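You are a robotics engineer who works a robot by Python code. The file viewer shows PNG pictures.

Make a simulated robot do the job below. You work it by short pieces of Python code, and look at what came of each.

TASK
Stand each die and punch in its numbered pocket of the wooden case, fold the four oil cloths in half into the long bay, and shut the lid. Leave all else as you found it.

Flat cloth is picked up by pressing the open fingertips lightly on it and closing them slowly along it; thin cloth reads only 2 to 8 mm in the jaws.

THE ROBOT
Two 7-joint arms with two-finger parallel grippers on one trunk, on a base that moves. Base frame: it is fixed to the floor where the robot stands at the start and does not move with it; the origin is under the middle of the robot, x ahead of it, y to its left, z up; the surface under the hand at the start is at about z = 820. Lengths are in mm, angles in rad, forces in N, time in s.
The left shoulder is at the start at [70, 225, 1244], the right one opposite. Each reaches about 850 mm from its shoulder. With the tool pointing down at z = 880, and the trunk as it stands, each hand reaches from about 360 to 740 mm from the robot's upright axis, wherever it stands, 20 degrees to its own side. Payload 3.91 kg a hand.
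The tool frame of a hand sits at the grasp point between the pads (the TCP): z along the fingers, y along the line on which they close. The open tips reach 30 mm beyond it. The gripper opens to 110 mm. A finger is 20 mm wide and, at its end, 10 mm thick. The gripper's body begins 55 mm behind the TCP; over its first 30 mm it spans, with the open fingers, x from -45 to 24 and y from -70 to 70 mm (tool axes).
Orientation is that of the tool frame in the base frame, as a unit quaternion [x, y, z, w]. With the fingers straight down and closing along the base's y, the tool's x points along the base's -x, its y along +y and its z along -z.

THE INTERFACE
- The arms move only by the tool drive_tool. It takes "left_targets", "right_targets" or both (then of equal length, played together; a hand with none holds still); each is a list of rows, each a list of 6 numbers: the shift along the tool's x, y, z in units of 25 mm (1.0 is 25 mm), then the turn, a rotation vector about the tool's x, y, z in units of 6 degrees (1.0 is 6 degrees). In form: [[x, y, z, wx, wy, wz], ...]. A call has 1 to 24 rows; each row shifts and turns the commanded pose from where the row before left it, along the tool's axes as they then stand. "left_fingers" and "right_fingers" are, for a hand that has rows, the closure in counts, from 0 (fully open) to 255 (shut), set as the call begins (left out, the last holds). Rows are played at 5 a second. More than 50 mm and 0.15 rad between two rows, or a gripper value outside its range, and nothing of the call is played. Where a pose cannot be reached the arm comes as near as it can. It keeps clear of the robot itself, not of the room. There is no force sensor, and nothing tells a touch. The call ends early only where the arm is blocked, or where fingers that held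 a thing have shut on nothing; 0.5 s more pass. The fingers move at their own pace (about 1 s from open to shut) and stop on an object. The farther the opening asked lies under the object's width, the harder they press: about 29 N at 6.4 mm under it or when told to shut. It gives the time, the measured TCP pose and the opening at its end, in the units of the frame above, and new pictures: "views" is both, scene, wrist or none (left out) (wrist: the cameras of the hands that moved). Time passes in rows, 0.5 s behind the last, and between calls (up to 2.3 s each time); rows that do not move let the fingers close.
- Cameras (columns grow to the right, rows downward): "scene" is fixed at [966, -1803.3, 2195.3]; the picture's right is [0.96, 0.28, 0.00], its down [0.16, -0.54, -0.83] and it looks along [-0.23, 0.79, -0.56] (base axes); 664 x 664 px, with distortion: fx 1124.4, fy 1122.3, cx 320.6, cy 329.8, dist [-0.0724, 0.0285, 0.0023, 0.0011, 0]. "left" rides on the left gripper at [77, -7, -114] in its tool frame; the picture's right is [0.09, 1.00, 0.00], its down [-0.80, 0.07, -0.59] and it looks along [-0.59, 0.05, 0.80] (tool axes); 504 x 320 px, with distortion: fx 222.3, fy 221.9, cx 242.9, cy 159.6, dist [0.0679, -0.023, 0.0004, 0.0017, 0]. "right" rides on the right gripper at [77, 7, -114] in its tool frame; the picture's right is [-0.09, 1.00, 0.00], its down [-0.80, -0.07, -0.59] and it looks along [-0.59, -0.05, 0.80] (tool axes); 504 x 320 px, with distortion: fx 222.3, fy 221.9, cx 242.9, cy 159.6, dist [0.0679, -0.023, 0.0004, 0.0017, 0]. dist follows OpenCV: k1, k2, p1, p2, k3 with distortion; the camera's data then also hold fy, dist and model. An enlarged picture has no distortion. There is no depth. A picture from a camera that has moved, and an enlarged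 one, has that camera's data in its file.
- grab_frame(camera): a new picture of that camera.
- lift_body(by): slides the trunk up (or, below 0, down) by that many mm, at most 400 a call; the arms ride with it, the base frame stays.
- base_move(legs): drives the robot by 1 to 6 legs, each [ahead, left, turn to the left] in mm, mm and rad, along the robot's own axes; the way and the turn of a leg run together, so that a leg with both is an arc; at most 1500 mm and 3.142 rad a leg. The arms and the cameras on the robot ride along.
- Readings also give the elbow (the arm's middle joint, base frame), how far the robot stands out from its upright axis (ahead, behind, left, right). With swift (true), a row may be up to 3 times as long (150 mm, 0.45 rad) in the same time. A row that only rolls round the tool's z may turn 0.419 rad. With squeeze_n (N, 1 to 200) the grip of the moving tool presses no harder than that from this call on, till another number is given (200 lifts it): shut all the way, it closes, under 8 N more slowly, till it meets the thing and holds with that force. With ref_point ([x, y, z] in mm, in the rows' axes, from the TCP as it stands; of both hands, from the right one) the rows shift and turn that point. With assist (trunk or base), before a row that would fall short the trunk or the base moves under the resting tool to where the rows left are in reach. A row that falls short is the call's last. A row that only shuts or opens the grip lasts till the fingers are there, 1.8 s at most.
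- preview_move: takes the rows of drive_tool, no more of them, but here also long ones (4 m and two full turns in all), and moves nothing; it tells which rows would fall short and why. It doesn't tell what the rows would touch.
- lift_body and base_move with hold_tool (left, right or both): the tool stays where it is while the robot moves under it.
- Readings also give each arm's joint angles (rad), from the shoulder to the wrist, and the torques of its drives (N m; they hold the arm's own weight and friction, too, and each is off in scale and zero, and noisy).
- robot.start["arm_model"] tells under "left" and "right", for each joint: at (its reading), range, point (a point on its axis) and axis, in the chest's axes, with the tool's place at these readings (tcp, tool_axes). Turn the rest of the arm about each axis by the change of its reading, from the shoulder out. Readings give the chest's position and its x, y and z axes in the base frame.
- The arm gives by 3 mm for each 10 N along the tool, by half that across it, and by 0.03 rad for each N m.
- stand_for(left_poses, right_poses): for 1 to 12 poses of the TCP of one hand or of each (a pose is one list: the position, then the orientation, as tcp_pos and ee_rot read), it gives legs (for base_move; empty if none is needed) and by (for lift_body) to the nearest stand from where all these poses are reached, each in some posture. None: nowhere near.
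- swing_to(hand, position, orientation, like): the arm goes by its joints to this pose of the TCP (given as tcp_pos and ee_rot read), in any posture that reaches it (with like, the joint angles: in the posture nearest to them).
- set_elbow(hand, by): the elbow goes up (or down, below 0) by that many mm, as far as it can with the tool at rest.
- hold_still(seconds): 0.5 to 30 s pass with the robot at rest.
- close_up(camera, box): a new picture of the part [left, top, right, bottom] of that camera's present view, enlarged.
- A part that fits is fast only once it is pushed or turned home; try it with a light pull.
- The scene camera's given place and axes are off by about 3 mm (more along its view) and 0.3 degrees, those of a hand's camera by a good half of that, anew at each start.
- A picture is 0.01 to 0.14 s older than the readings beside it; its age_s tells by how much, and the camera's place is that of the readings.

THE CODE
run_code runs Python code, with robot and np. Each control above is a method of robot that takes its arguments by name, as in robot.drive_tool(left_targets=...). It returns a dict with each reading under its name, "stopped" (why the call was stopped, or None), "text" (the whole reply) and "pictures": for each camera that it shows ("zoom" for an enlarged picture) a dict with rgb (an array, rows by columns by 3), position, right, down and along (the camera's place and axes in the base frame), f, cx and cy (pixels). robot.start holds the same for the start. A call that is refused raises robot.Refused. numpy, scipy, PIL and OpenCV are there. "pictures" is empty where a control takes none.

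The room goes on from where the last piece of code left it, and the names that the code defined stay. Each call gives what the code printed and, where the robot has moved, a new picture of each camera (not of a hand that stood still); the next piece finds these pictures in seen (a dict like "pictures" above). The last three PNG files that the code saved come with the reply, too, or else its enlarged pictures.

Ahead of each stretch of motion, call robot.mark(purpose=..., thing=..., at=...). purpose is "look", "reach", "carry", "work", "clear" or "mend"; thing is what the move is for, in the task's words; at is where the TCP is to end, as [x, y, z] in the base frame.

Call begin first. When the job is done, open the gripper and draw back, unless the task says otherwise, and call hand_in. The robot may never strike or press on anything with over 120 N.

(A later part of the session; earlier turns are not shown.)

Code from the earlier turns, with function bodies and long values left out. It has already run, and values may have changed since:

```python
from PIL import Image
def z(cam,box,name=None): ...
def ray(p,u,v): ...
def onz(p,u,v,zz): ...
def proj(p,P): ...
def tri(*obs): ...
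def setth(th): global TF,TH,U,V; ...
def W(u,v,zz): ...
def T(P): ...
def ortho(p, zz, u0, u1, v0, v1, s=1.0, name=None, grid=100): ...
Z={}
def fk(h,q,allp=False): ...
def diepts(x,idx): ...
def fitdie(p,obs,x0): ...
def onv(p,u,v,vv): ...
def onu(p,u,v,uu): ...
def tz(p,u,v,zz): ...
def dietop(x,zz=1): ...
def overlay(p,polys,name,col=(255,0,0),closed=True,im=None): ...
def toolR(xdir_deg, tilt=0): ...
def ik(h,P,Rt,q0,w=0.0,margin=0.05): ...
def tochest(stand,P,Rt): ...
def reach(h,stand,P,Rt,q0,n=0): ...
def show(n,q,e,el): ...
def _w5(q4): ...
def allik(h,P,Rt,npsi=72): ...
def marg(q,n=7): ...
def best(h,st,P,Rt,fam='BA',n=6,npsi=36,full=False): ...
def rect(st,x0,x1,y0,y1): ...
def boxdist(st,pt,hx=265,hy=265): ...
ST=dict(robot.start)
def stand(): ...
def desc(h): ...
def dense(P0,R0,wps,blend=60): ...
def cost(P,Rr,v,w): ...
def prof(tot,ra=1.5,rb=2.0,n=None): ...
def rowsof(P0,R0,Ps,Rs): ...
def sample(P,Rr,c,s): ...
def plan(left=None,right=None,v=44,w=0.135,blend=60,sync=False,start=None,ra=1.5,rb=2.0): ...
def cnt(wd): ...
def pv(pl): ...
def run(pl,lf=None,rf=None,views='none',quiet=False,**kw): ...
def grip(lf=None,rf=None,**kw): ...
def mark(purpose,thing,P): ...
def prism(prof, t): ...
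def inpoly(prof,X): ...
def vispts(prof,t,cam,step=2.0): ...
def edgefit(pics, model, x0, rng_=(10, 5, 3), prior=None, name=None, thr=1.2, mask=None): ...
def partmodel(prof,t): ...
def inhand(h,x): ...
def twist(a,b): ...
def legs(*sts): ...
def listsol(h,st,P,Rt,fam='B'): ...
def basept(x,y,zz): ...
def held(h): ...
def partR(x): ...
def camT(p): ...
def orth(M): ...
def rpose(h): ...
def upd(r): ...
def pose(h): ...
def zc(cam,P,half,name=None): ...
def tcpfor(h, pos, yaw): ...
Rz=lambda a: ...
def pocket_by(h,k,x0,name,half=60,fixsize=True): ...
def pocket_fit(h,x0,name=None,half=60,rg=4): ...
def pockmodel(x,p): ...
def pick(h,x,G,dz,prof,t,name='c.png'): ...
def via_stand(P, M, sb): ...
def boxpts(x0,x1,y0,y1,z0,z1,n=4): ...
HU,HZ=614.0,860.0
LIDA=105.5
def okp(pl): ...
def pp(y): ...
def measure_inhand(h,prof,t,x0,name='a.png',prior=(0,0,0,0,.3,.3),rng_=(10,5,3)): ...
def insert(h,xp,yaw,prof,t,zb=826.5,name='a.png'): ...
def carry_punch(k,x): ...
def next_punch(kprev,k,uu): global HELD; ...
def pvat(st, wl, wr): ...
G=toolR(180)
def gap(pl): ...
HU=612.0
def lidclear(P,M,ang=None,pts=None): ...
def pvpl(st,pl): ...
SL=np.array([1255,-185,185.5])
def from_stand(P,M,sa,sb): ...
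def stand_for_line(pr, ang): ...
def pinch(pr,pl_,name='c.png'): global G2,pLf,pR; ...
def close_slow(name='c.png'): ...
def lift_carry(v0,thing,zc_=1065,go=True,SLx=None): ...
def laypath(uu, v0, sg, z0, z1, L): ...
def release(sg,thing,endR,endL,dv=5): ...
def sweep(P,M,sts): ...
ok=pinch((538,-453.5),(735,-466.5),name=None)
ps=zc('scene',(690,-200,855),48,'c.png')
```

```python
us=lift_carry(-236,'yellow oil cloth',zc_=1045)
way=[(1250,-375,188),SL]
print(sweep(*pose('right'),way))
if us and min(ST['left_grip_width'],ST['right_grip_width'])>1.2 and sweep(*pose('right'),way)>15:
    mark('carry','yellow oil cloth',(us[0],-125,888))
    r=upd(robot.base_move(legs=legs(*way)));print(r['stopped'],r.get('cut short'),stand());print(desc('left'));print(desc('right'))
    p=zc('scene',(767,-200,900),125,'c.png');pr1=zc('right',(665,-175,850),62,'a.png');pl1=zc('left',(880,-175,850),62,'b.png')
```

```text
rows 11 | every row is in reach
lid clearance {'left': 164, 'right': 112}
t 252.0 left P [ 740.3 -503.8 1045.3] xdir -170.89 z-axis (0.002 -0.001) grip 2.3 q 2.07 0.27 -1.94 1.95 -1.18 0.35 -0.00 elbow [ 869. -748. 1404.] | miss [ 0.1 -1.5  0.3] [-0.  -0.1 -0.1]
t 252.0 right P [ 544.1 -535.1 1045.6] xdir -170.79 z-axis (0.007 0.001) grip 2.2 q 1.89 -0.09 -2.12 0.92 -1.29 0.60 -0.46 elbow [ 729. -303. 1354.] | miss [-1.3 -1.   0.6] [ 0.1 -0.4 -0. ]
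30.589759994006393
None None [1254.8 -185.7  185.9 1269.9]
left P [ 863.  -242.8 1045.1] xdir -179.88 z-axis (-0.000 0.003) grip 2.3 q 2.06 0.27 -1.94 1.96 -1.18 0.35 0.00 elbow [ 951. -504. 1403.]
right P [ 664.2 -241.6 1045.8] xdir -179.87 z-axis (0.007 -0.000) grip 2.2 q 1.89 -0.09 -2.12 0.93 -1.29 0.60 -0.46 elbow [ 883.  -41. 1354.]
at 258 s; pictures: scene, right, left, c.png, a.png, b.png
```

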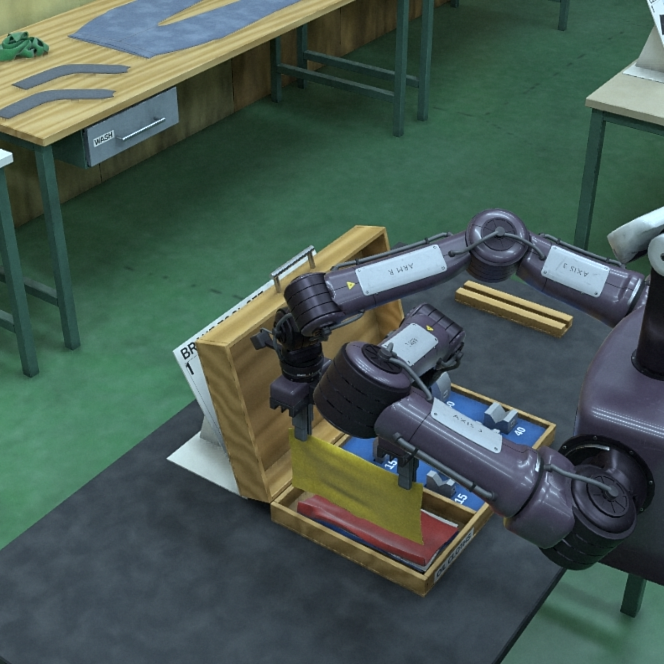

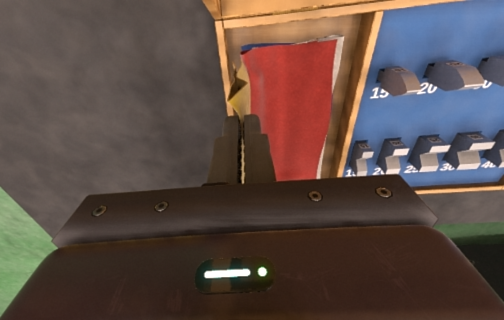

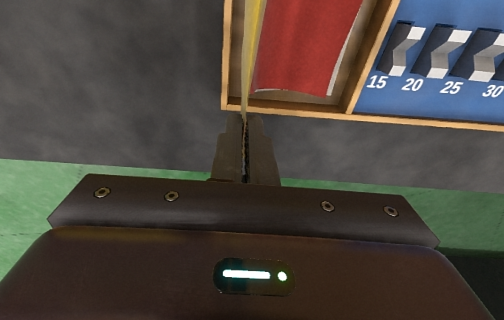

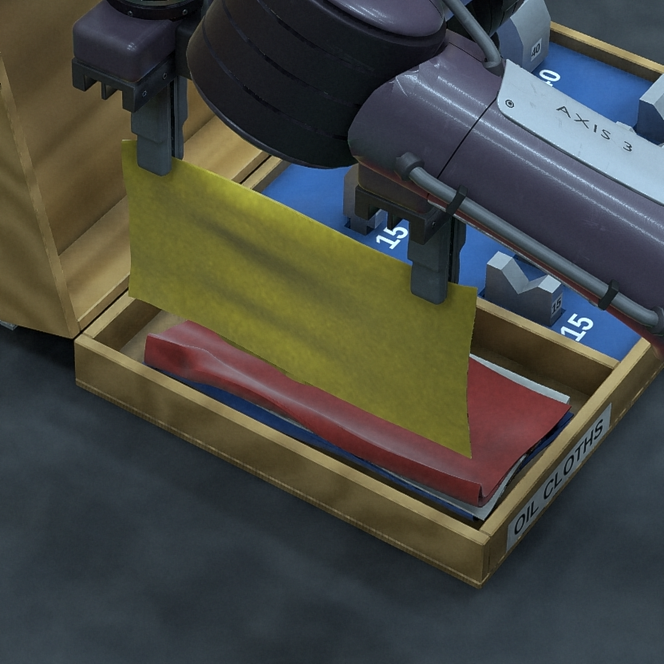

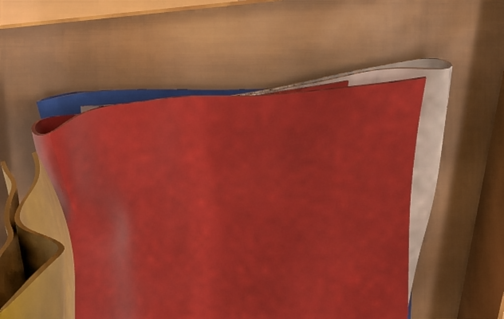

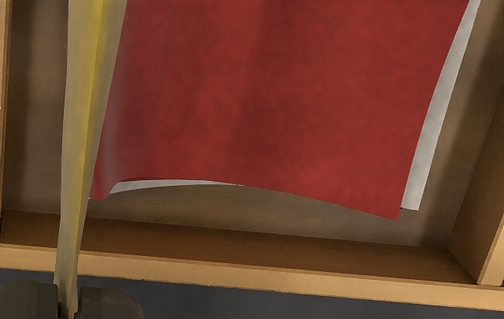

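```python
print('red far corners',tz(pr1,348,82,845),tz(pr1,426,77,846),'crest',tz(pr1,35,128,864))
pl=plan(left=laypath(us[1]-2,-237,1,28,19,114),right=laypath(us[0]-2,-237,1,28,19,114),v=19,sync=True,rb=2.5)
pl=plan(left=[((us[1]-2,-237,1030),G,10)]+laypath(us[1]-2,-237,1,28,19,114)[1:],right=[((us[0]-2,-237,1030),G,10)]+laypath(us[0]-2,-237,1,28,19,114)[1:],v=19,sync=True,rb=2.5)
if okp(pl):
    r=run(pl)
    zc('scene',(767,-175,850),115,'c.png');zc('right',(671,-170,850),150,'a.png');zc('left',(868,-170,850),150,'b.png')
```

```text
red far corners [ 645.4 -146.9  845. ] [ 645.8 -123.6  846. ] crest [ 646.3 -243.3  864. ]
rows 13 | every row is in reach
lid clearance {'left': 194, 'right': 21}
t 262.4 left P [ 866.6 -121.8  887.4] xdir -179.89 z-axis (-0.000 0.001) grip 2.3 q 1.70 -0.20 -2.10 1.51 -1.03 0.15 0.06 elbow [ 911. -369. 1296.] | miss [0.4 1.2 0.4] [0.1 0.  0.1]
t 262.4 right P [ 668.6 -123.2  886.9] xdir -179.89 z-axis (0.001 -0.006) grip 2.2 q 1.66 0.24 -2.19 1.16 -1.03 0.30 -0.49 elbow [ 863.   55. 1283.] | miss [-0.2 -0.2 -0.1] [-0.3 -0.1  0.1]
at 262 s; pictures: scene, right, left, c.png, a.png, b.png
```

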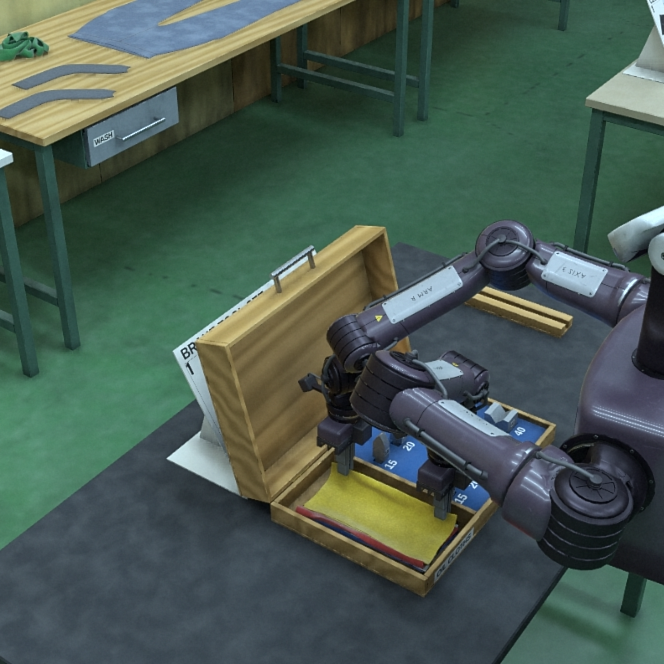

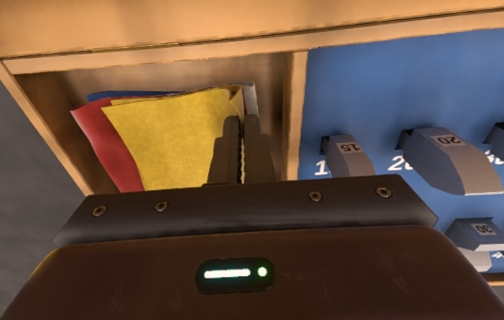

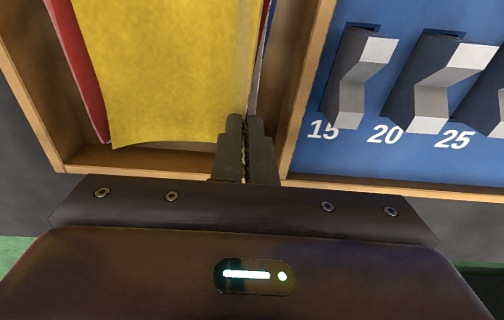

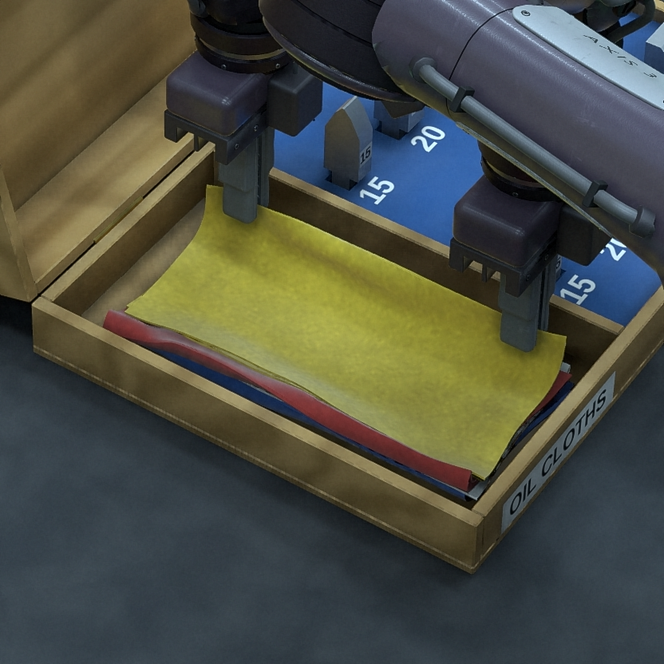

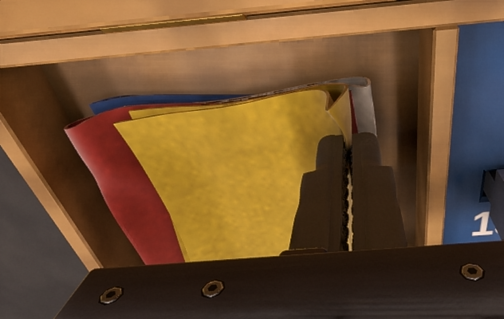

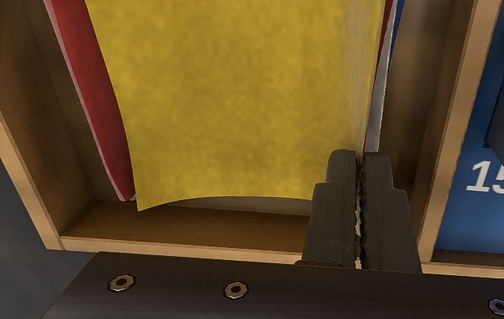

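```python
def lidpt(s,t,v,ang):
    a=np.radians(ang);return np.array([HU+s*np.cos(a)-t*np.sin(a),v,HZ+s*np.sin(a)+t*np.cos(a)])
def tolid(P,ang=LIDA):
    a=np.radians(ang);d=np.array([P[0]-HU,P[2]-HZ]);return np.array([d@[np.cos(a),np.sin(a)],d@[-np.sin(a),np.cos(a)],P[1]])
def onlid(p,u,v,idx,val,ang=LIDA,off=(2.5,-2.5,0)):
    o,d=ray(p,u,v);o=T(o)+off;d=T(d);a=tolid(o,ang);b=tolid(o+d,ang)-a;return a+b*(val-a[idx])/b[idx]
p=Z['l1']
b1=onlid(p,439,194,0,310);b2=onlid(p,563,102,0,310);print('posts',b1,b2)
print('bar ends',onlid(p,413,135,1,b1[1]),onlid(p,563,27,1,b2[1]))
print('corners',onlid(p,240,393,2,-270),onlid(p,129,378,2,-270))
def handR(th,side):
    # wrist direction th (deg from +u toward +z); camera on the +v (1) or -v (-1) side
    a=np.radians(th);zt=-np.array([np.cos(a),0,np.sin(a)]);x=np.array([0,side,0.]);return np.c_[x,np.cross(zt,x),zt]
BS,BT,BV=350,35,-29
def lidpose(al,th,side,depth=14,dv=0):
    M=handR(th,side);return lidpt(BS,BT,BV+dv,al)-depth*M[:,2],M
def track(h,st,poses,q0):
    # follow the best-margin continuous branch
    out=[];q=None
    for P,M in poses:
        p_,r_=tochest(st,P,M);Q,el=allik(h,p_,r_,72)
        if len(Q)==0: return -1,out
        m=marg(Q);ok=(m>0)&(el[:,1]*(1 if h=='left' else -1)>190)
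        if not ok.any(): return -1,out
        ref=q if q is not None else np.array(q0);d=np.abs(Q-ref).max(1)
        k=np.argmin(np.where(ok,d*(1 if q is not None else 0.3)-1.5*np.minimum(m,0.35),9));
        if q is not None and d[k]>0.9: return -0.5,out
        q=Q[k];out.append((m[k],q))
    return min(o[0] for o in out),out
res=[];als=np.linspace(105.5,0,12)
for h,sts in(('right',[(1255,-186,186),(1255,-300,186),(1255,-420,186),(1200,-420,180),(1300,-300,186),(1255,-350,165)]),):
  for st in sts:
    for zz in(1270,1370):
      for t0,t1 in((40,40),(40,65),(55,45),(55,70)):
        for side in(1,-1):
            m,o=track(h,(*st,zz),[lidpose(a,t1+(t0-t1)*a/105.5,side) for a in als],ST[h+'_joint angles']);res.append((m,len(o),h,st,zz,t0,t1,side,o))
res.sort(key=lambda r:(-r[0],-r[1]))
for r_ in res[:14]: print('%.2f'%r_[0],r_[1:8],np.round(r_[8][0][1],1),np.round(r_[8][-1][1],1))
```

```text
posts [310.   33.9 -81.1] [310.   35.7  21.7]
bar ends [344.2  33.9 -88.1] [344.4  35.7  34.7]
corners [ 307.8   -0.8 -270. ] [ 307.6   66.9 -270. ]
0.14 (12, 'right', (1255, -350, 165), 1370, 40, 65, 1) [ 1.6  0.3 -1.6  0.7 -0.7 -0.1  0.2] [ 1.2  1.2 -2.2  2.1 -0.3 -0.7  0.2]
0.12 (12, 'right', (1255, -350, 165), 1370, 40, 65, -1) [ 1.8  0.2 -2.2  0.8 -0.5  0.1 -2.5] [ 1.5  1.1 -2.4  2.1 -0.2 -0.6 -2.9]
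0.09 (12, 'right', (1255, -350, 165), 1370, 40, 40, 1) [ 1.6  0.3 -1.6  0.7 -0.7 -0.1  0.2] [ 0.7  1.2 -2.1  2.   0.7 -0.5 -0.5]
-0.50 (11, 'right', (1255, -420, 186), 1370, 40, 40, 1) [ 1.7  1.1 -1.8  1.2 -0.6 -0.1  0.3] [ 0.5  1.7 -2.1  2.2  1.  -0.3 -0.3]
-0.50 (11, 'right', (1255, -420, 186), 1370, 55, 45, 1) [ 1.7  0.8 -1.6  0.8 -1.1 -0.   0.1] [ 0.9  1.9 -2.3  2.2  0.6 -0.3 -0.3]
-0.50 (8, 'right', (1200, -420, 180), 1370, 55, 45, -1) [ 0.9  0.1  0.3  1.2  0.8 -1.5  0.5] [-0.2 -0.1  0.5  2.5  1.3 -1.9 -0.2]
-0.50 (8, 'right', (1255, -350, 165), 1270, 40, 65, 1) [ 1.8  0.2 -1.6  0.7 -0.9 -0.1  0.2] [ 2.3  1.2 -2.1  2.4 -1.1 -0.1  0.9]
-0.50 (8, 'right', (1255, -350, 165), 1270, 40, 65, -1) [ 1.9  0.2 -2.1  0.8 -0.6  0.2 -2.5] [ 2.3  1.2 -2.1  2.4 -1.1 -0.1 -2.3]
-0.50 (8, 'right', (1255, -350, 165), 1370, 40, 40, -1) [ 1.8  0.2 -2.2  0.8 -0.5  0.1 -2.5] [ 1.5  1.5 -1.9  2.4 -0.4 -0.7 -3. ]
-0.50 (7, 'right', (1255, -420, 186), 1370, 40, 40, -1) [ 2.   1.  -2.2  1.2 -0.5 -0.  -2.7] [ 1.   2.2 -1.5  2.4 -0.2 -0.3 -3. ]
-0.50 (7, 'right', (1255, -420, 186), 1370, 55, 45, -1) [ 2.   0.8 -2.3  0.9 -0.8  0.3 -2.7] [ 2.2  2.2 -2.   2.4 -1.2 -0.4 -3. ]
-0.50 (7, 'right', (1200, -420, 180), 1370, 40, 40, 1) [ 1.7  1.1 -1.7  1.4 -0.7 -0.2  0.3] [ 2.   2.4 -2.   2.5 -0.8 -0.4 -0.1]
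-0.50 (7, 'right', (1200, -420, 180), 1370, 55, 45, 1) [ 1.6  0.9 -1.5  1.1 -1.1 -0.1  0.2] [ 2.2  2.2 -2.   2.5 -1.2 -0.3  0.2]
-0.50 (7, 'right', (1300, -300, 186), 1370, 55, 45, 1) [ 1.7  0.5 -1.6  0.6 -1.  -0.1  0.2] [ 0.5  1.6 -0.5  2.4 -1.1 -0.6  0.8]
at 262 s; pictures: none, as the robot has not moved
```

```python
BS=343;res=[]
for st in [(u,v,ph) for u in(1300,1340,1380) for v,ph in((-200,186),(-280,186),(-350,186),(-300,175))]:
    for zz in(1270,1350):
      for t0,t1 in((30,45),(30,60),(42,45),(42,60)):
            m,o=track('right',(*st,zz),[lidpose(a,t1+(t0-t1)*a/105.5,1) for a in als],ST['right_joint angles']);res.append((m,len(o),'right',st,zz,t0,t1,1,o))
res.sort(key=lambda r:(-r[0],-r[1]))
for r_ in res[:16]: print('%.2f'%r_[0],r_[1:8],np.round(r_[8][0][1],1),np.round(r_[8][-1][1],1))
```

```text
0.29 (12, 'right', (1380, -350, 186), 1350, 30, 60, 1) [ 1.5  0.6 -1.6  0.6 -0.5 -0.1  0.1] [-0.6  0.8  0.2  2.  -0.6 -0.7 -0.3]
0.23 (12, 'right', (1380, -200, 186), 1350, 42, 60, 1) [ 1.3  0.1 -0.3  0.4 -0.2 -0.8 -1.1] [-0.3  0.7 -0.4  2.1 -0.3 -1.1 -0.4]
0.22 (12, 'right', (1340, -300, 175), 1350, 30, 60, 1) [ 1.5  0.3 -1.6  0.6 -0.5 -0.2  0.1] [ 0.4  1.2 -1.1  2.1 -0.4 -0.8  0.1]
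0.21 (12, 'right', (1380, -280, 186), 1350, 30, 60, 1) [ 1.5  0.5 -1.5  0.7 -0.5 -0.2  0.1] [-0.1  1.2 -0.6  2.1 -0.4 -0.8  0.1]
0.20 (12, 'right', (1380, -200, 186), 1350, 30, 60, 1) [ 1.5  0.4 -1.6  0.6 -0.5 -0.3  0.2] [ 1.1  1.1 -1.9  2.1 -0.5 -0.9  0.7]
0.19 (12, 'right', (1380, -350, 186), 1350, 30, 45, 1) [ 1.5  0.6 -1.6  0.6 -0.5 -0.1  0.1] [ 0.1  1.5 -1.2  2.1  0.4 -0.6 -0.2]
0.16 (12, 'right', (1380, -200, 186), 1350, 30, 45, 1) [ 1.5  0.4 -1.6  0.6 -0.5 -0.3  0.2] [ 1.   1.  -2.1  2.1  0.6 -1.1 -0.2]
0.16 (12, 'right', (1380, -200, 186), 1350, 42, 45, 1) [ 1.3  0.1 -0.3  0.4 -0.2 -0.8 -1.1] [ 0.2  1.  -1.3  2.1  0.7 -0.9 -0.6]
0.15 (12, 'right', (1340, -300, 175), 1350, 30, 45, 1) [ 1.5  0.3 -1.6  0.6 -0.5 -0.2  0.1] [-0.2  1.1 -0.8  2.1  0.3 -0.7 -0.6]
0.15 (12, 'right', (1380, -280, 186), 1350, 30, 45, 1) [ 1.5  0.5 -1.5  0.7 -0.5 -0.2  0.1] [-0.6  0.8 -0.3  2.1  0.2 -0.7 -0.8]
0.14 (12, 'right', (1380, -350, 186), 1270, 30, 60, 1) [ 1.7  0.6 -1.6  0.5 -0.6 -0.1  0.1] [ 0.1  1.7 -0.7  2.3 -0.5 -0.5  0.4]
0.13 (12, 'right', (1340, -200, 186), 1350, 42, 60, 1) [ 1.6  0.4 -1.5  0.7 -0.8 -0.3  0.3] [ 1.2  1.1 -2.1  2.2 -0.4 -1.   0.7]
0.11 (12, 'right', (1300, -300, 175), 1350, 42, 60, 1) [ 1.6  0.3 -1.6  0.7 -0.8 -0.2  0.2] [ 1.3  1.2 -2.3  2.2 -0.1 -0.8  0.3]
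0.11 (12, 'right', (1380, -200, 186), 1270, 30, 60, 1) [ 1.7  0.4 -1.5  0.6 -0.7 -0.3  0.2] [ 1.6  1.  -2.1  2.3 -0.9 -0.8  1.1]
0.10 (12, 'right', (1340, -300, 175), 1270, 30, 60, 1) [ 1.7  0.3 -1.6  0.6 -0.6 -0.1  0.2] [ 1.6  1.3 -2.2  2.3 -0.7 -0.7  0.6]
0.10 (12, 'right', (1340, -200, 186), 1350, 30, 60, 1) [ 1.5  0.6 -1.6  1.  -0.5 -0.5  0.3] [ 1.2  1.1 -2.1  2.2 -0.4 -1.   0.7]
at 262 s; pictures: none, as the robot has not moved
```

```python
if release(1,'yellow oil cloth',((690,-150,1030),G),((900,-400,1030),G),dv=5):
    zc('right',(700,-175,850),110,'a.png');zc('scene',(767,-175,850),100,'b.png');zc('scene',(767,60,860),100,'c.png')
```

```text
rows 12 | every row is in reach
lid clearance {'left': 198, 'right': 47}
grip L 25.4 R 26.3 None
t 266.7 left P [ 898.7 -399.2 1030.5] xdir -179.88 z-axis (0.001 0.002) grip 25.4 q 2.17 0.79 -2.15 2.25 -1.22 0.23 -0.29 elbow [1037. -638. 1387.] | miss [-1.3  0.8  0.5] [ 0.1 -0.   0.1]
t 266.7 right P [ 689.7 -150.  1030.2] xdir 179.87 z-axis (0.001 -0.001) grip 26.3 q 1.93 0.27 -2.07 1.36 -1.24 0.42 -0.40 elbow [ 879.   66. 1365.] | miss [-0.3  0.   0.2] [-0.1 -0.  -0.1]
at 267 s; pictures: scene, right, left, a.png, b.png, c.png
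```

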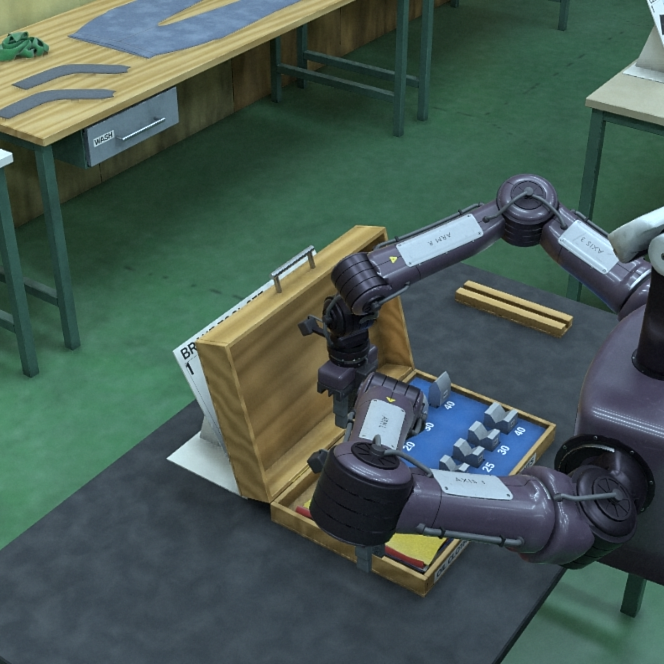

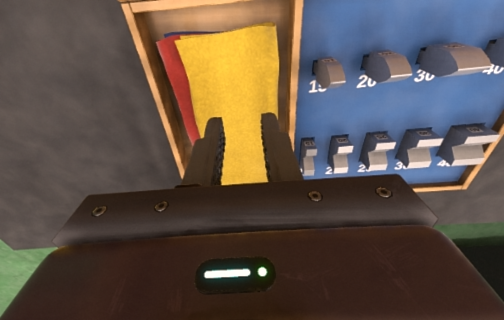

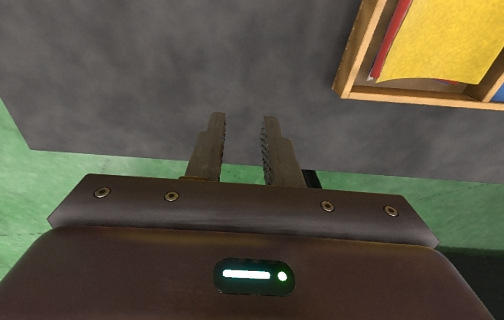

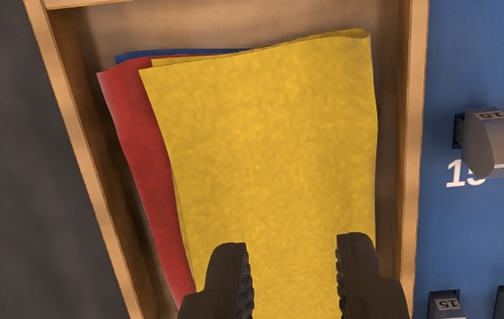

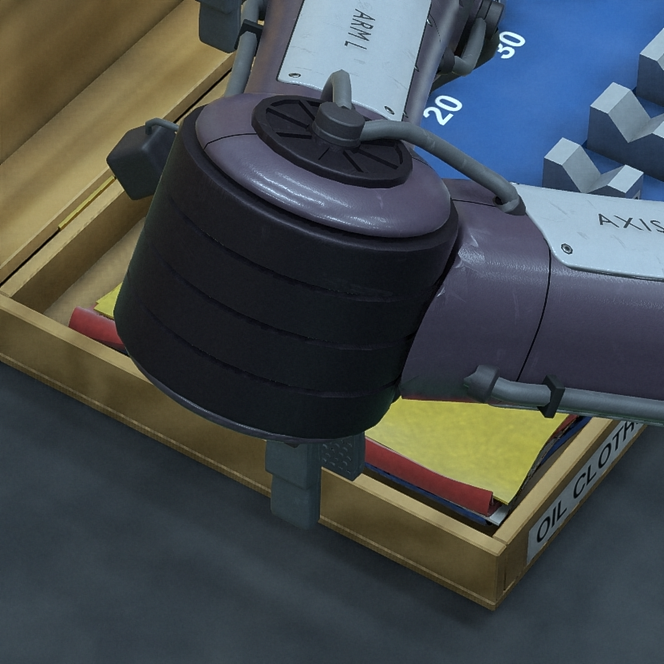

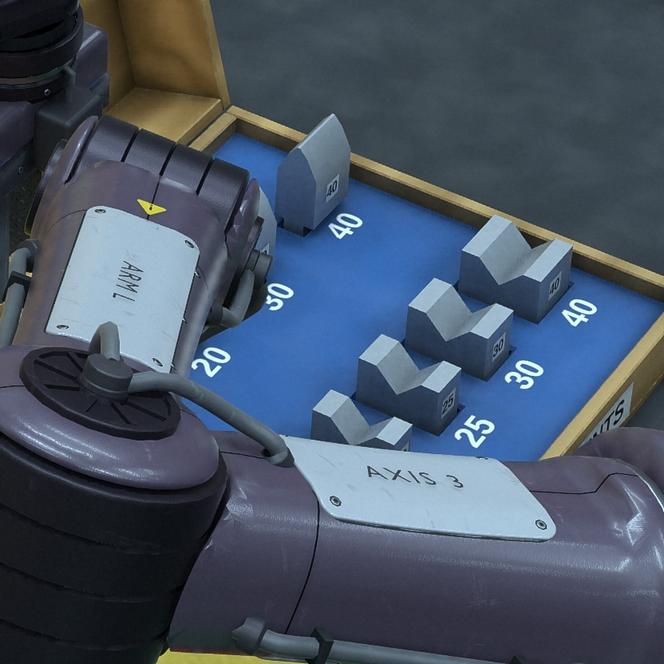

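```python
def pv_from(st,wr):
    # the right hand rides along to stand st first, so only its poses relative to the chest matter
    Q=[via_stand(np.array(P,float)+[0,0,stand()[3]-st[3]],M,st) for P,M in wr]
    print(st,robot.preview_move(right_targets=rowsof(*pose('right'),[q[0] for q in Q],[q[1] for q in Q]))['text'][:500])
for st,t0,t1 in(([1355,-280,186,1350],36,55),([1375,-300,186,1350],32,55),([1340,-250,186,1350],40,60)):
    P0,M0=lidpose(105.5,t0,1)
    wr=[((740,-100,1190),handR(65,1)@Rz(-35)),(P0-90*M0[:,2],M0),(P0,M0)]+[lidpose(a,t1+(t0-t1)*a/105.5,1) for a in np.linspace(100,0,19)]
    pv_from(np.array(st,float),wr)
print(np.round(handR(65,1)@Rz(-35),2),np.round(handR(65,1)@Rz(35),2))
```

```text
[1355. -280.  186. 1350.] every row is in reach
[1375. -300.  186. 1350.] every row is in reach
[1340. -250.  186. 1350.] every row is in reach
[[-0.5  0.7 -0.4]
 [ 0.8  0.6  0. ]
 [ 0.2 -0.3 -0.9]] [[ 0.5  0.7 -0.4]
 [ 0.8 -0.6  0. ]
 [-0.2 -0.3 -0.9]]
at 267 s; pictures: scene
```

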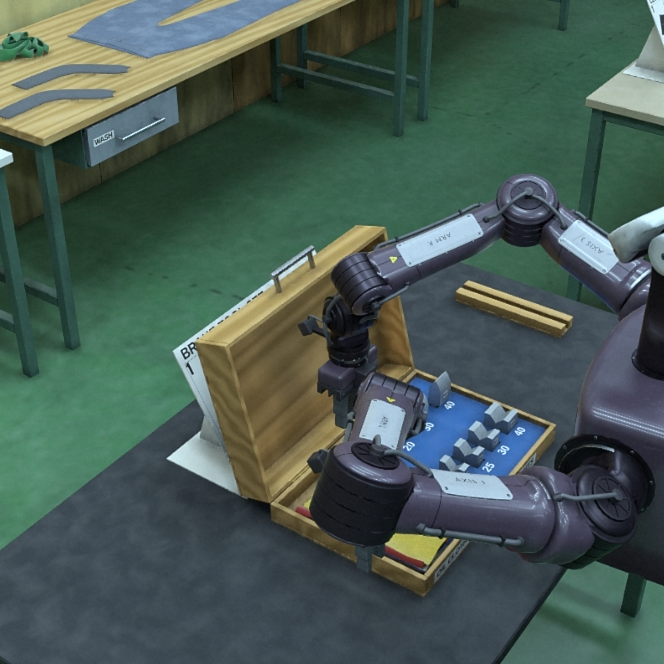

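```python
T0,T1=40,55
P0,M0=lidpose(105.5,T0,1);mark('reach','lid',P0)
r=upd(robot.base_move(legs=legs((1347,-262,186))));print(r['stopped'],stand())
r=upd(robot.lift_body(by=80));print(stand());print(desc('left'));print(desc('right'))
pl=plan(right=[(P0-150*M0[:,2]+[15,-15,-15],handR(T0+5,1)@Rz(-12)),(P0-62*M0[:,2],M0)],blend=80,w=0.145)
if okp(pl):
    r=run(pl)
    pw=zc('right',lidpt(BS,BT,BV,105.5),130,'a.png');psn=zc('scene',lidpt(BS,BT,BV,105.5),55,'b.png')
    bar=[lidpt(BS,BT,v,105.5) for v in(-92,34)]
    overlay(pw,[np.array(bar)@TF.T,np.array([lidpt(308,0,-270,105.5),lidpt(308,0,210,105.5)])@TF.T,np.array([lidpt(308,68,-270,105.5),lidpt(308,68,210,105.5)])@TF.T],'a.png',closed=False)
```

```text
None [1348.5 -261.7  185.6 1270.6]
[1348.3 -261.7  185.6 1351.3]
left P [ 990.7 -476.4 1109.9] xdir -179.76 z-axis (0.002 0.002) grip 25.4 q 2.16 0.80 -2.15 2.25 -1.22 0.23 -0.29 elbow [1130. -715. 1466.]
right P [ 780.1 -227.  1109.3] xdir -180.00 z-axis (0.001 -0.001) grip 26.3 q 1.93 0.27 -2.07 1.36 -1.24 0.41 -0.40 elbow [ 970.  -10. 1445.]
rows 15 | every row is in reach
lid clearance {'right': 26}
t 274.1 right P [ 545.1  -30.3 1232.3] xdir 90.10 z-axis (-0.766 -0.003) grip 26.3 q 1.87 0.70 -1.91 1.17 -0.79 -0.21 0.56 elbow [1004.  109. 1416.] | miss [ 0.2 -1.3  2.2] [-0.2 -0.   0.1]
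at 274 s; pictures: scene, right, left, b.png, a.png
```

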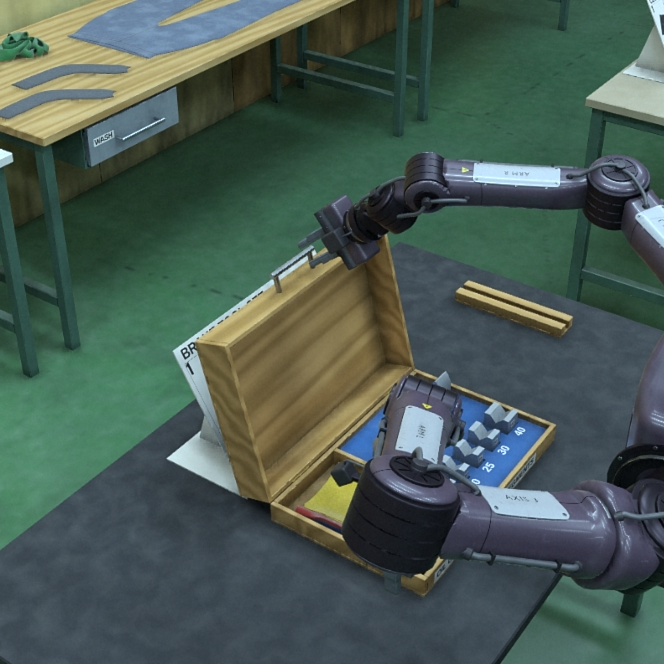

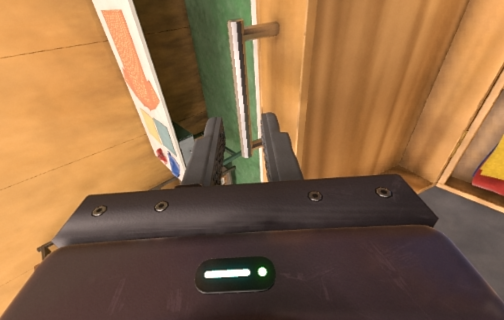

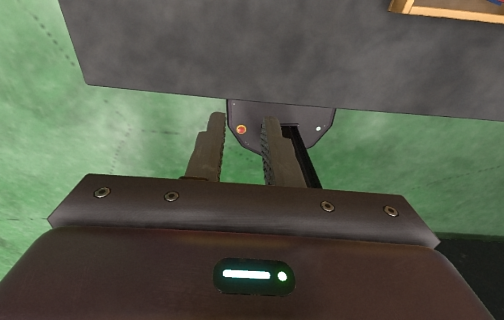

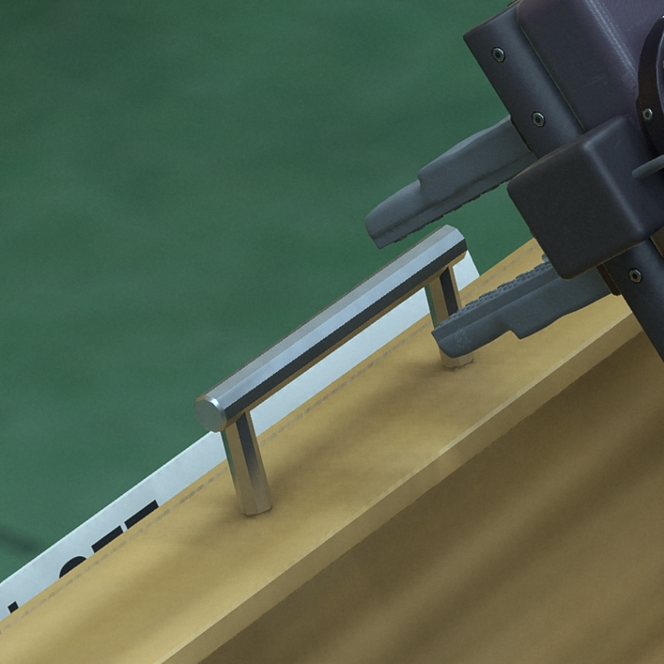

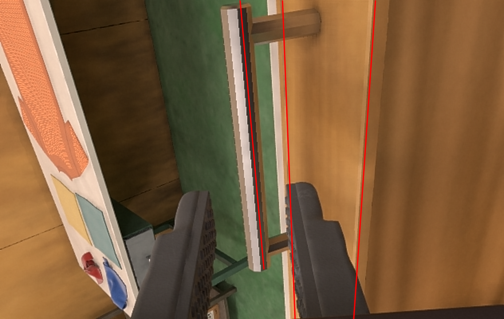

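```python
e1,r1=tri((psn,211,414),(pw,257,270));e2,r2=tri((psn,456,241),(pw,235,6));print(T(e1),r1,tolid(T(e1)),T(e2),r2,tolid(T(e2)))
print(onlid(pw,256,262,1,35,off=(0,0,0)),onlid(pw,235,12,1,35,off=(0,0,0)))
HU,HZ=611.7,860.4
BS=(onlid(pw,256,262,1,35,off=(0,0,0))[0]+onlid(pw,235,12,1,35,off=(0,0,0))[0])/2;print(BS)
P0,M0=lidpose(105.5,T0,1,depth=13)
pl=plan(right=[(P0,M0)],v=22)
r=pv(pl)
if 'every row' in r['text'] and 343<BS<348:
    r=run(pl);grip(rf=0,squeeze_n=22);print(desc('right'))
    pw=zc('right',lidpt(BS,BT,BV,105.5),110,'a.png');psn=zc('scene',lidpt(BS,BT,BV,105.5),55,'b.png')
    case0=z('scene',[400,400,580,620])
```

```text
[ 487.7  -89.7 1185.9] [0.4 0.4] [347.3  32.7 -89.7] [ 487.5   31.  1184.8] [0.4 0.4] [346.3  33.2  31. ]
[346.9  35.  -86. ] [345.3  35.   28.8]
345.57573563231153
rows 5 | every row is in reach
t 276.1 right P [ 496.1  -28.1 1192. ] xdir 90.10 z-axis (-0.765 -0.003) grip 26.3 q 1.74 0.53 -1.92 0.84 -0.68 -0.10 0.47 elbow [ 976.   63. 1389.] | miss [ 0.5  0.9 -0.4] [-0.1 -0.1  0.1]
grip L 25.4 R 11.5 None
right P [ 496.8  -28.5 1191.1] xdir 90.05 z-axis (-0.767 -0.002) grip 11.5 q 1.74 0.53 -1.92 0.84 -0.67 -0.11 0.47 elbow [ 976.   63. 1388.]
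at 278 s; pictures: scene, right, a.png, b.png
```

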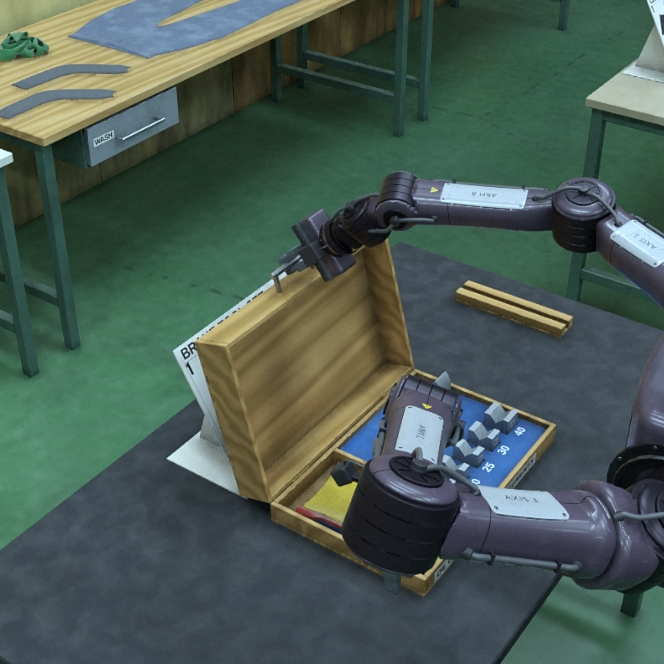

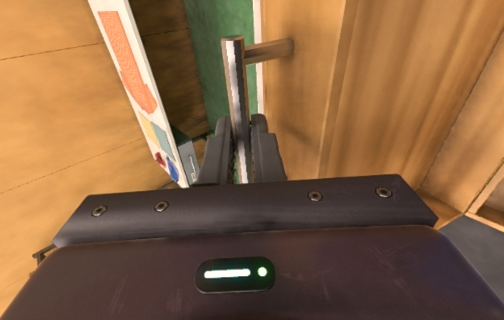

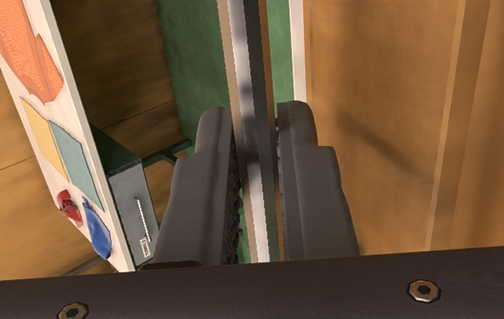

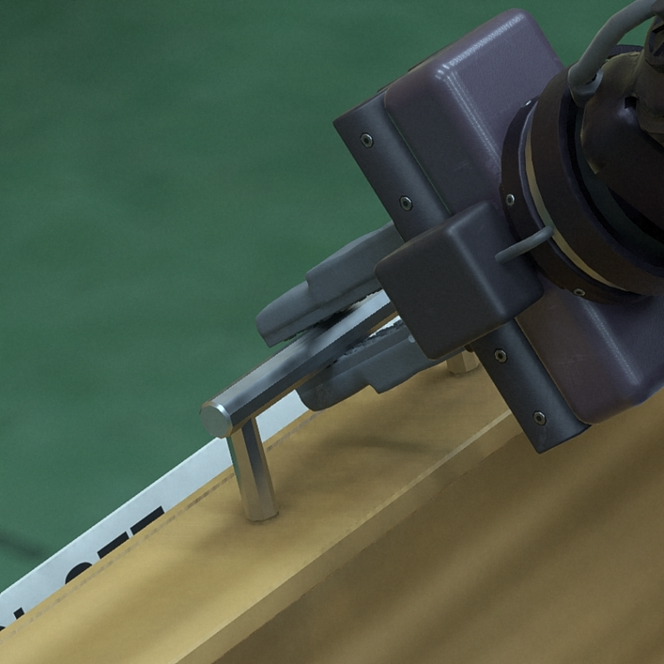

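```python
def arcplan(a0,a1,step=4.2,depth=13,ra=2,rb=2):
    al=a0-prof((a0-a1)/step,ra,rb)*step
    Q=[lidpose(a,T1+(T0-T1)*a/105.5,1,depth) for a in al]
    S0=lidpose(a0,T1+(T0-T1)*a0/105.5,1,depth)
    return {'right':dict(rows=rowsof(*S0,[q[0] for q in Q],[q[1] for q in Q]),P=np.array([q[0] for q in Q]),R=np.array([q[1] for q in Q]))}
pl=arcplan(105.5,55);r=pv(pl)
if 'every row' in r['text']:
    mark('work','lid',lidpose(0,T1,1,13)[0]);r=run(pl);print(ST['right_joint torques'])
    pw=zc('right',lidpt(BS,BT,BV,55),130,None)
    overlay(pw,[np.array([lidpt(BS,BT,v,55) for v in(-90,31)])@TF.T,np.array([lidpt(308,0,-270,55),lidpt(308,0,210,55)])@TF.T,np.array([lidpt(308,68,-270,55),lidpt(308,68,210,55)])@TF.T],'a.png',closed=False)
    psn=zc('scene',lidpt(BS,BT,BV,55),55,'b.png')
    c1=z('scene',[400,400,580,620]);Image.fromarray(np.hstack([case0['rgb'],c1['rgb']])).save('c.png')
```

```text
rows 15 | every row is in reach
t 281.1 right P [ 792.6  -29.2 1172.7] xdir 89.80 z-axis (-0.681 0.001) grip 11.5 q 1.96 1.25 -1.89 2.18 -1.11 -0.50 0.92 elbow [1121.  221. 1386.] | miss [ 2.5 -0.2 -0.4] [-0.1  0.1 -0.2]
[11.22, -2.97, 7.21, -1.81, 0.55, -0.85, 0.11]
at 281 s; pictures: scene, right, a.png, b.png, c.png
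```

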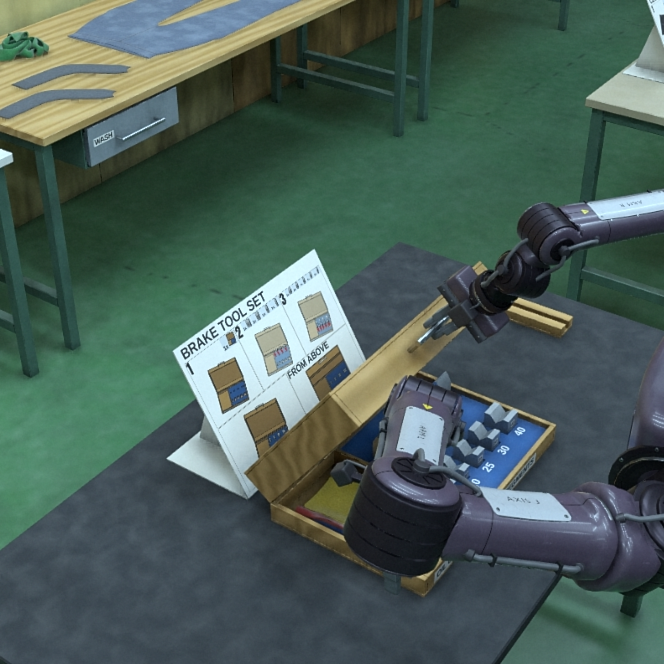

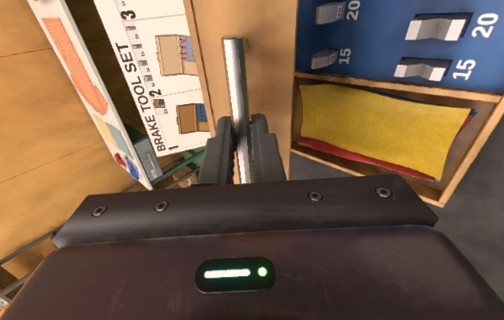

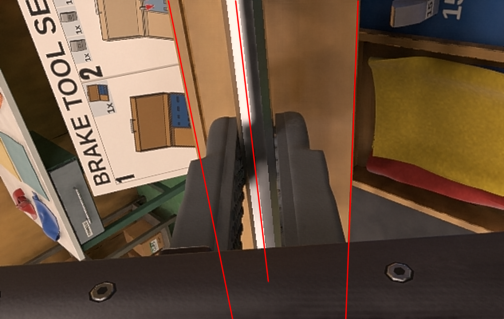

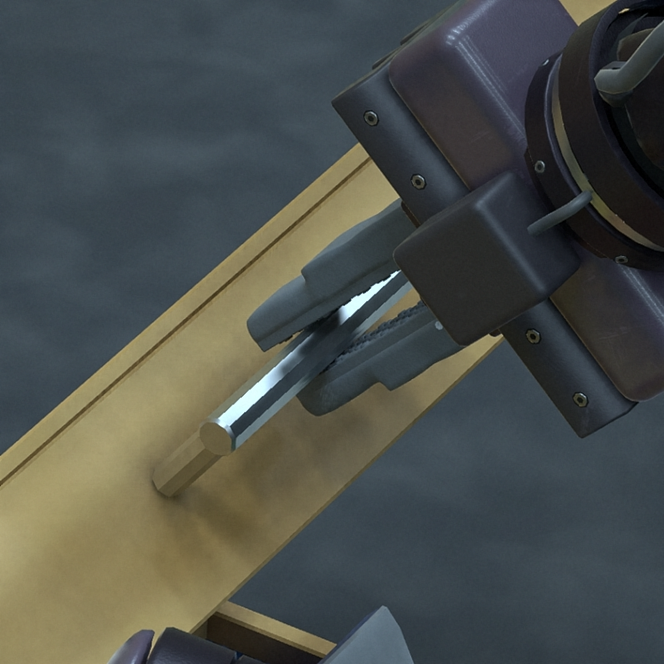

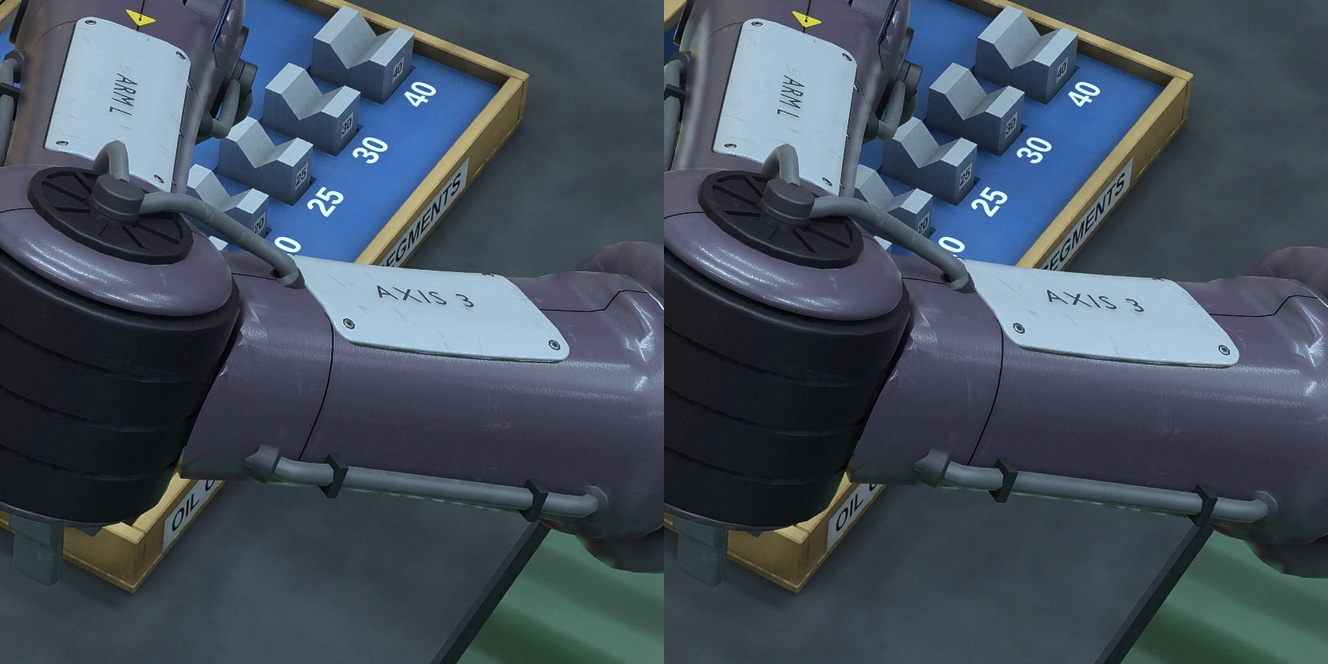

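```python
z('scene',[225,245,365,385],'a.png');z('scene',[190,340,370,470],'b.png');z('right',[290,70,490,200],'c.png')
```

```text
at 281 s; pictures: a.png, b.png, c.png
```

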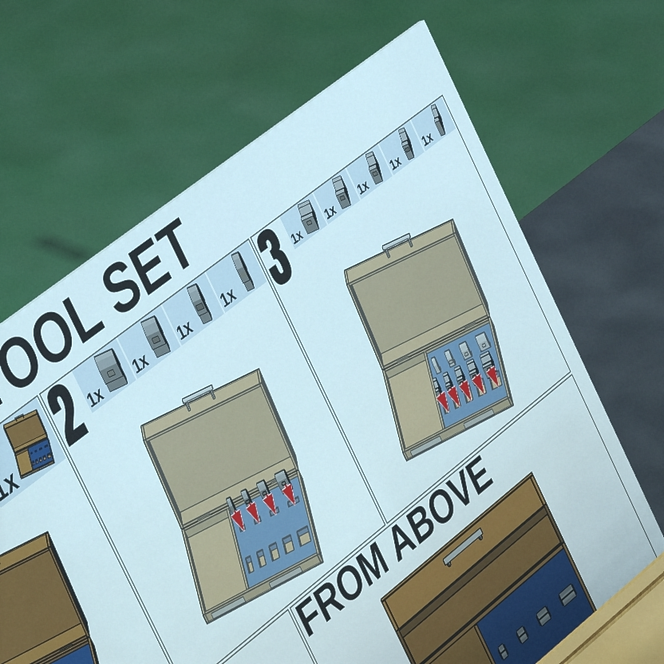

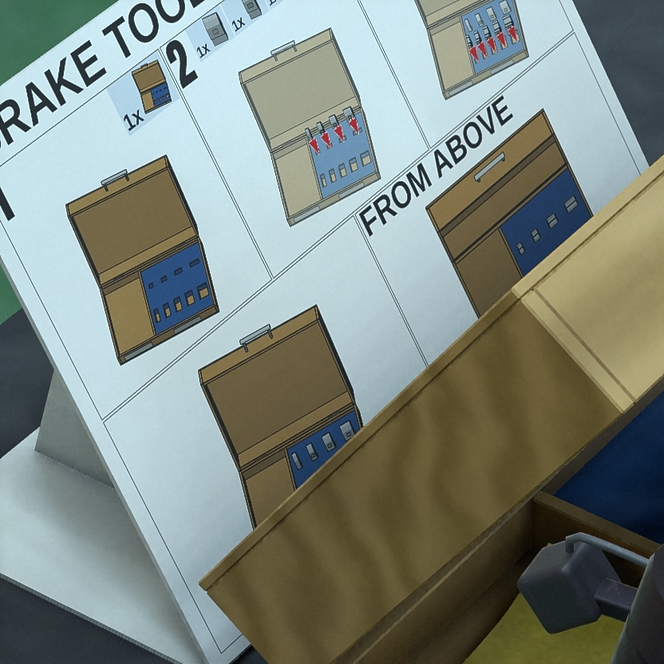

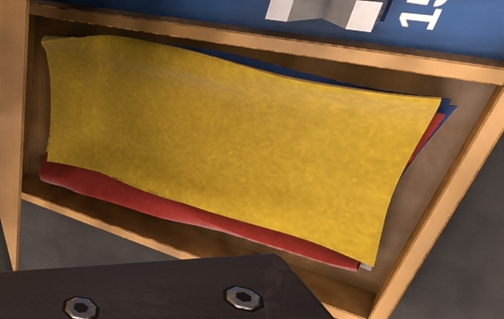

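```python
pl=arcplan(55,0,step=4.0,rb=5);r=pv(pl)
if 'every row' in r['text']:
    r=run(pl);print(ST['right_joint torques'])
    pw=zc('right',lidpt(308,10,20,0),130,None)
    overlay(pw,[np.array([lidpt(BS,BT,v,0) for v in(-90,31)])@TF.T,np.array([lidpt(308,0,-270,0),lidpt(308,0,210,0)])@TF.T,np.array([lidpt(308,68,-270,0),lidpt(308,68,210,0)])@TF.T],'a.png',closed=False)
    z('scene',[490,350,590,470],'b.png');z('scene',[260,440,460,610],'c.png')
```

```text
rows 18 | every row is in reach
t 285.0 right P [964.5 -28.2 906. ] xdir 89.67 z-axis (-0.581 0.005) grip 11.9 q 1.04 1.32 -2.15 2.20 0.22 -0.92 0.06 elbow [1152.  232. 1295.] | miss [-0.2  0.8 -0.1] [ 0.1  0.6 -0.3]
[5.94, 2.9, 2.95, 4.87, 0.21, 0.31, -0.05]
at 285 s; pictures: scene, right, a.png, b.png, c.png
```

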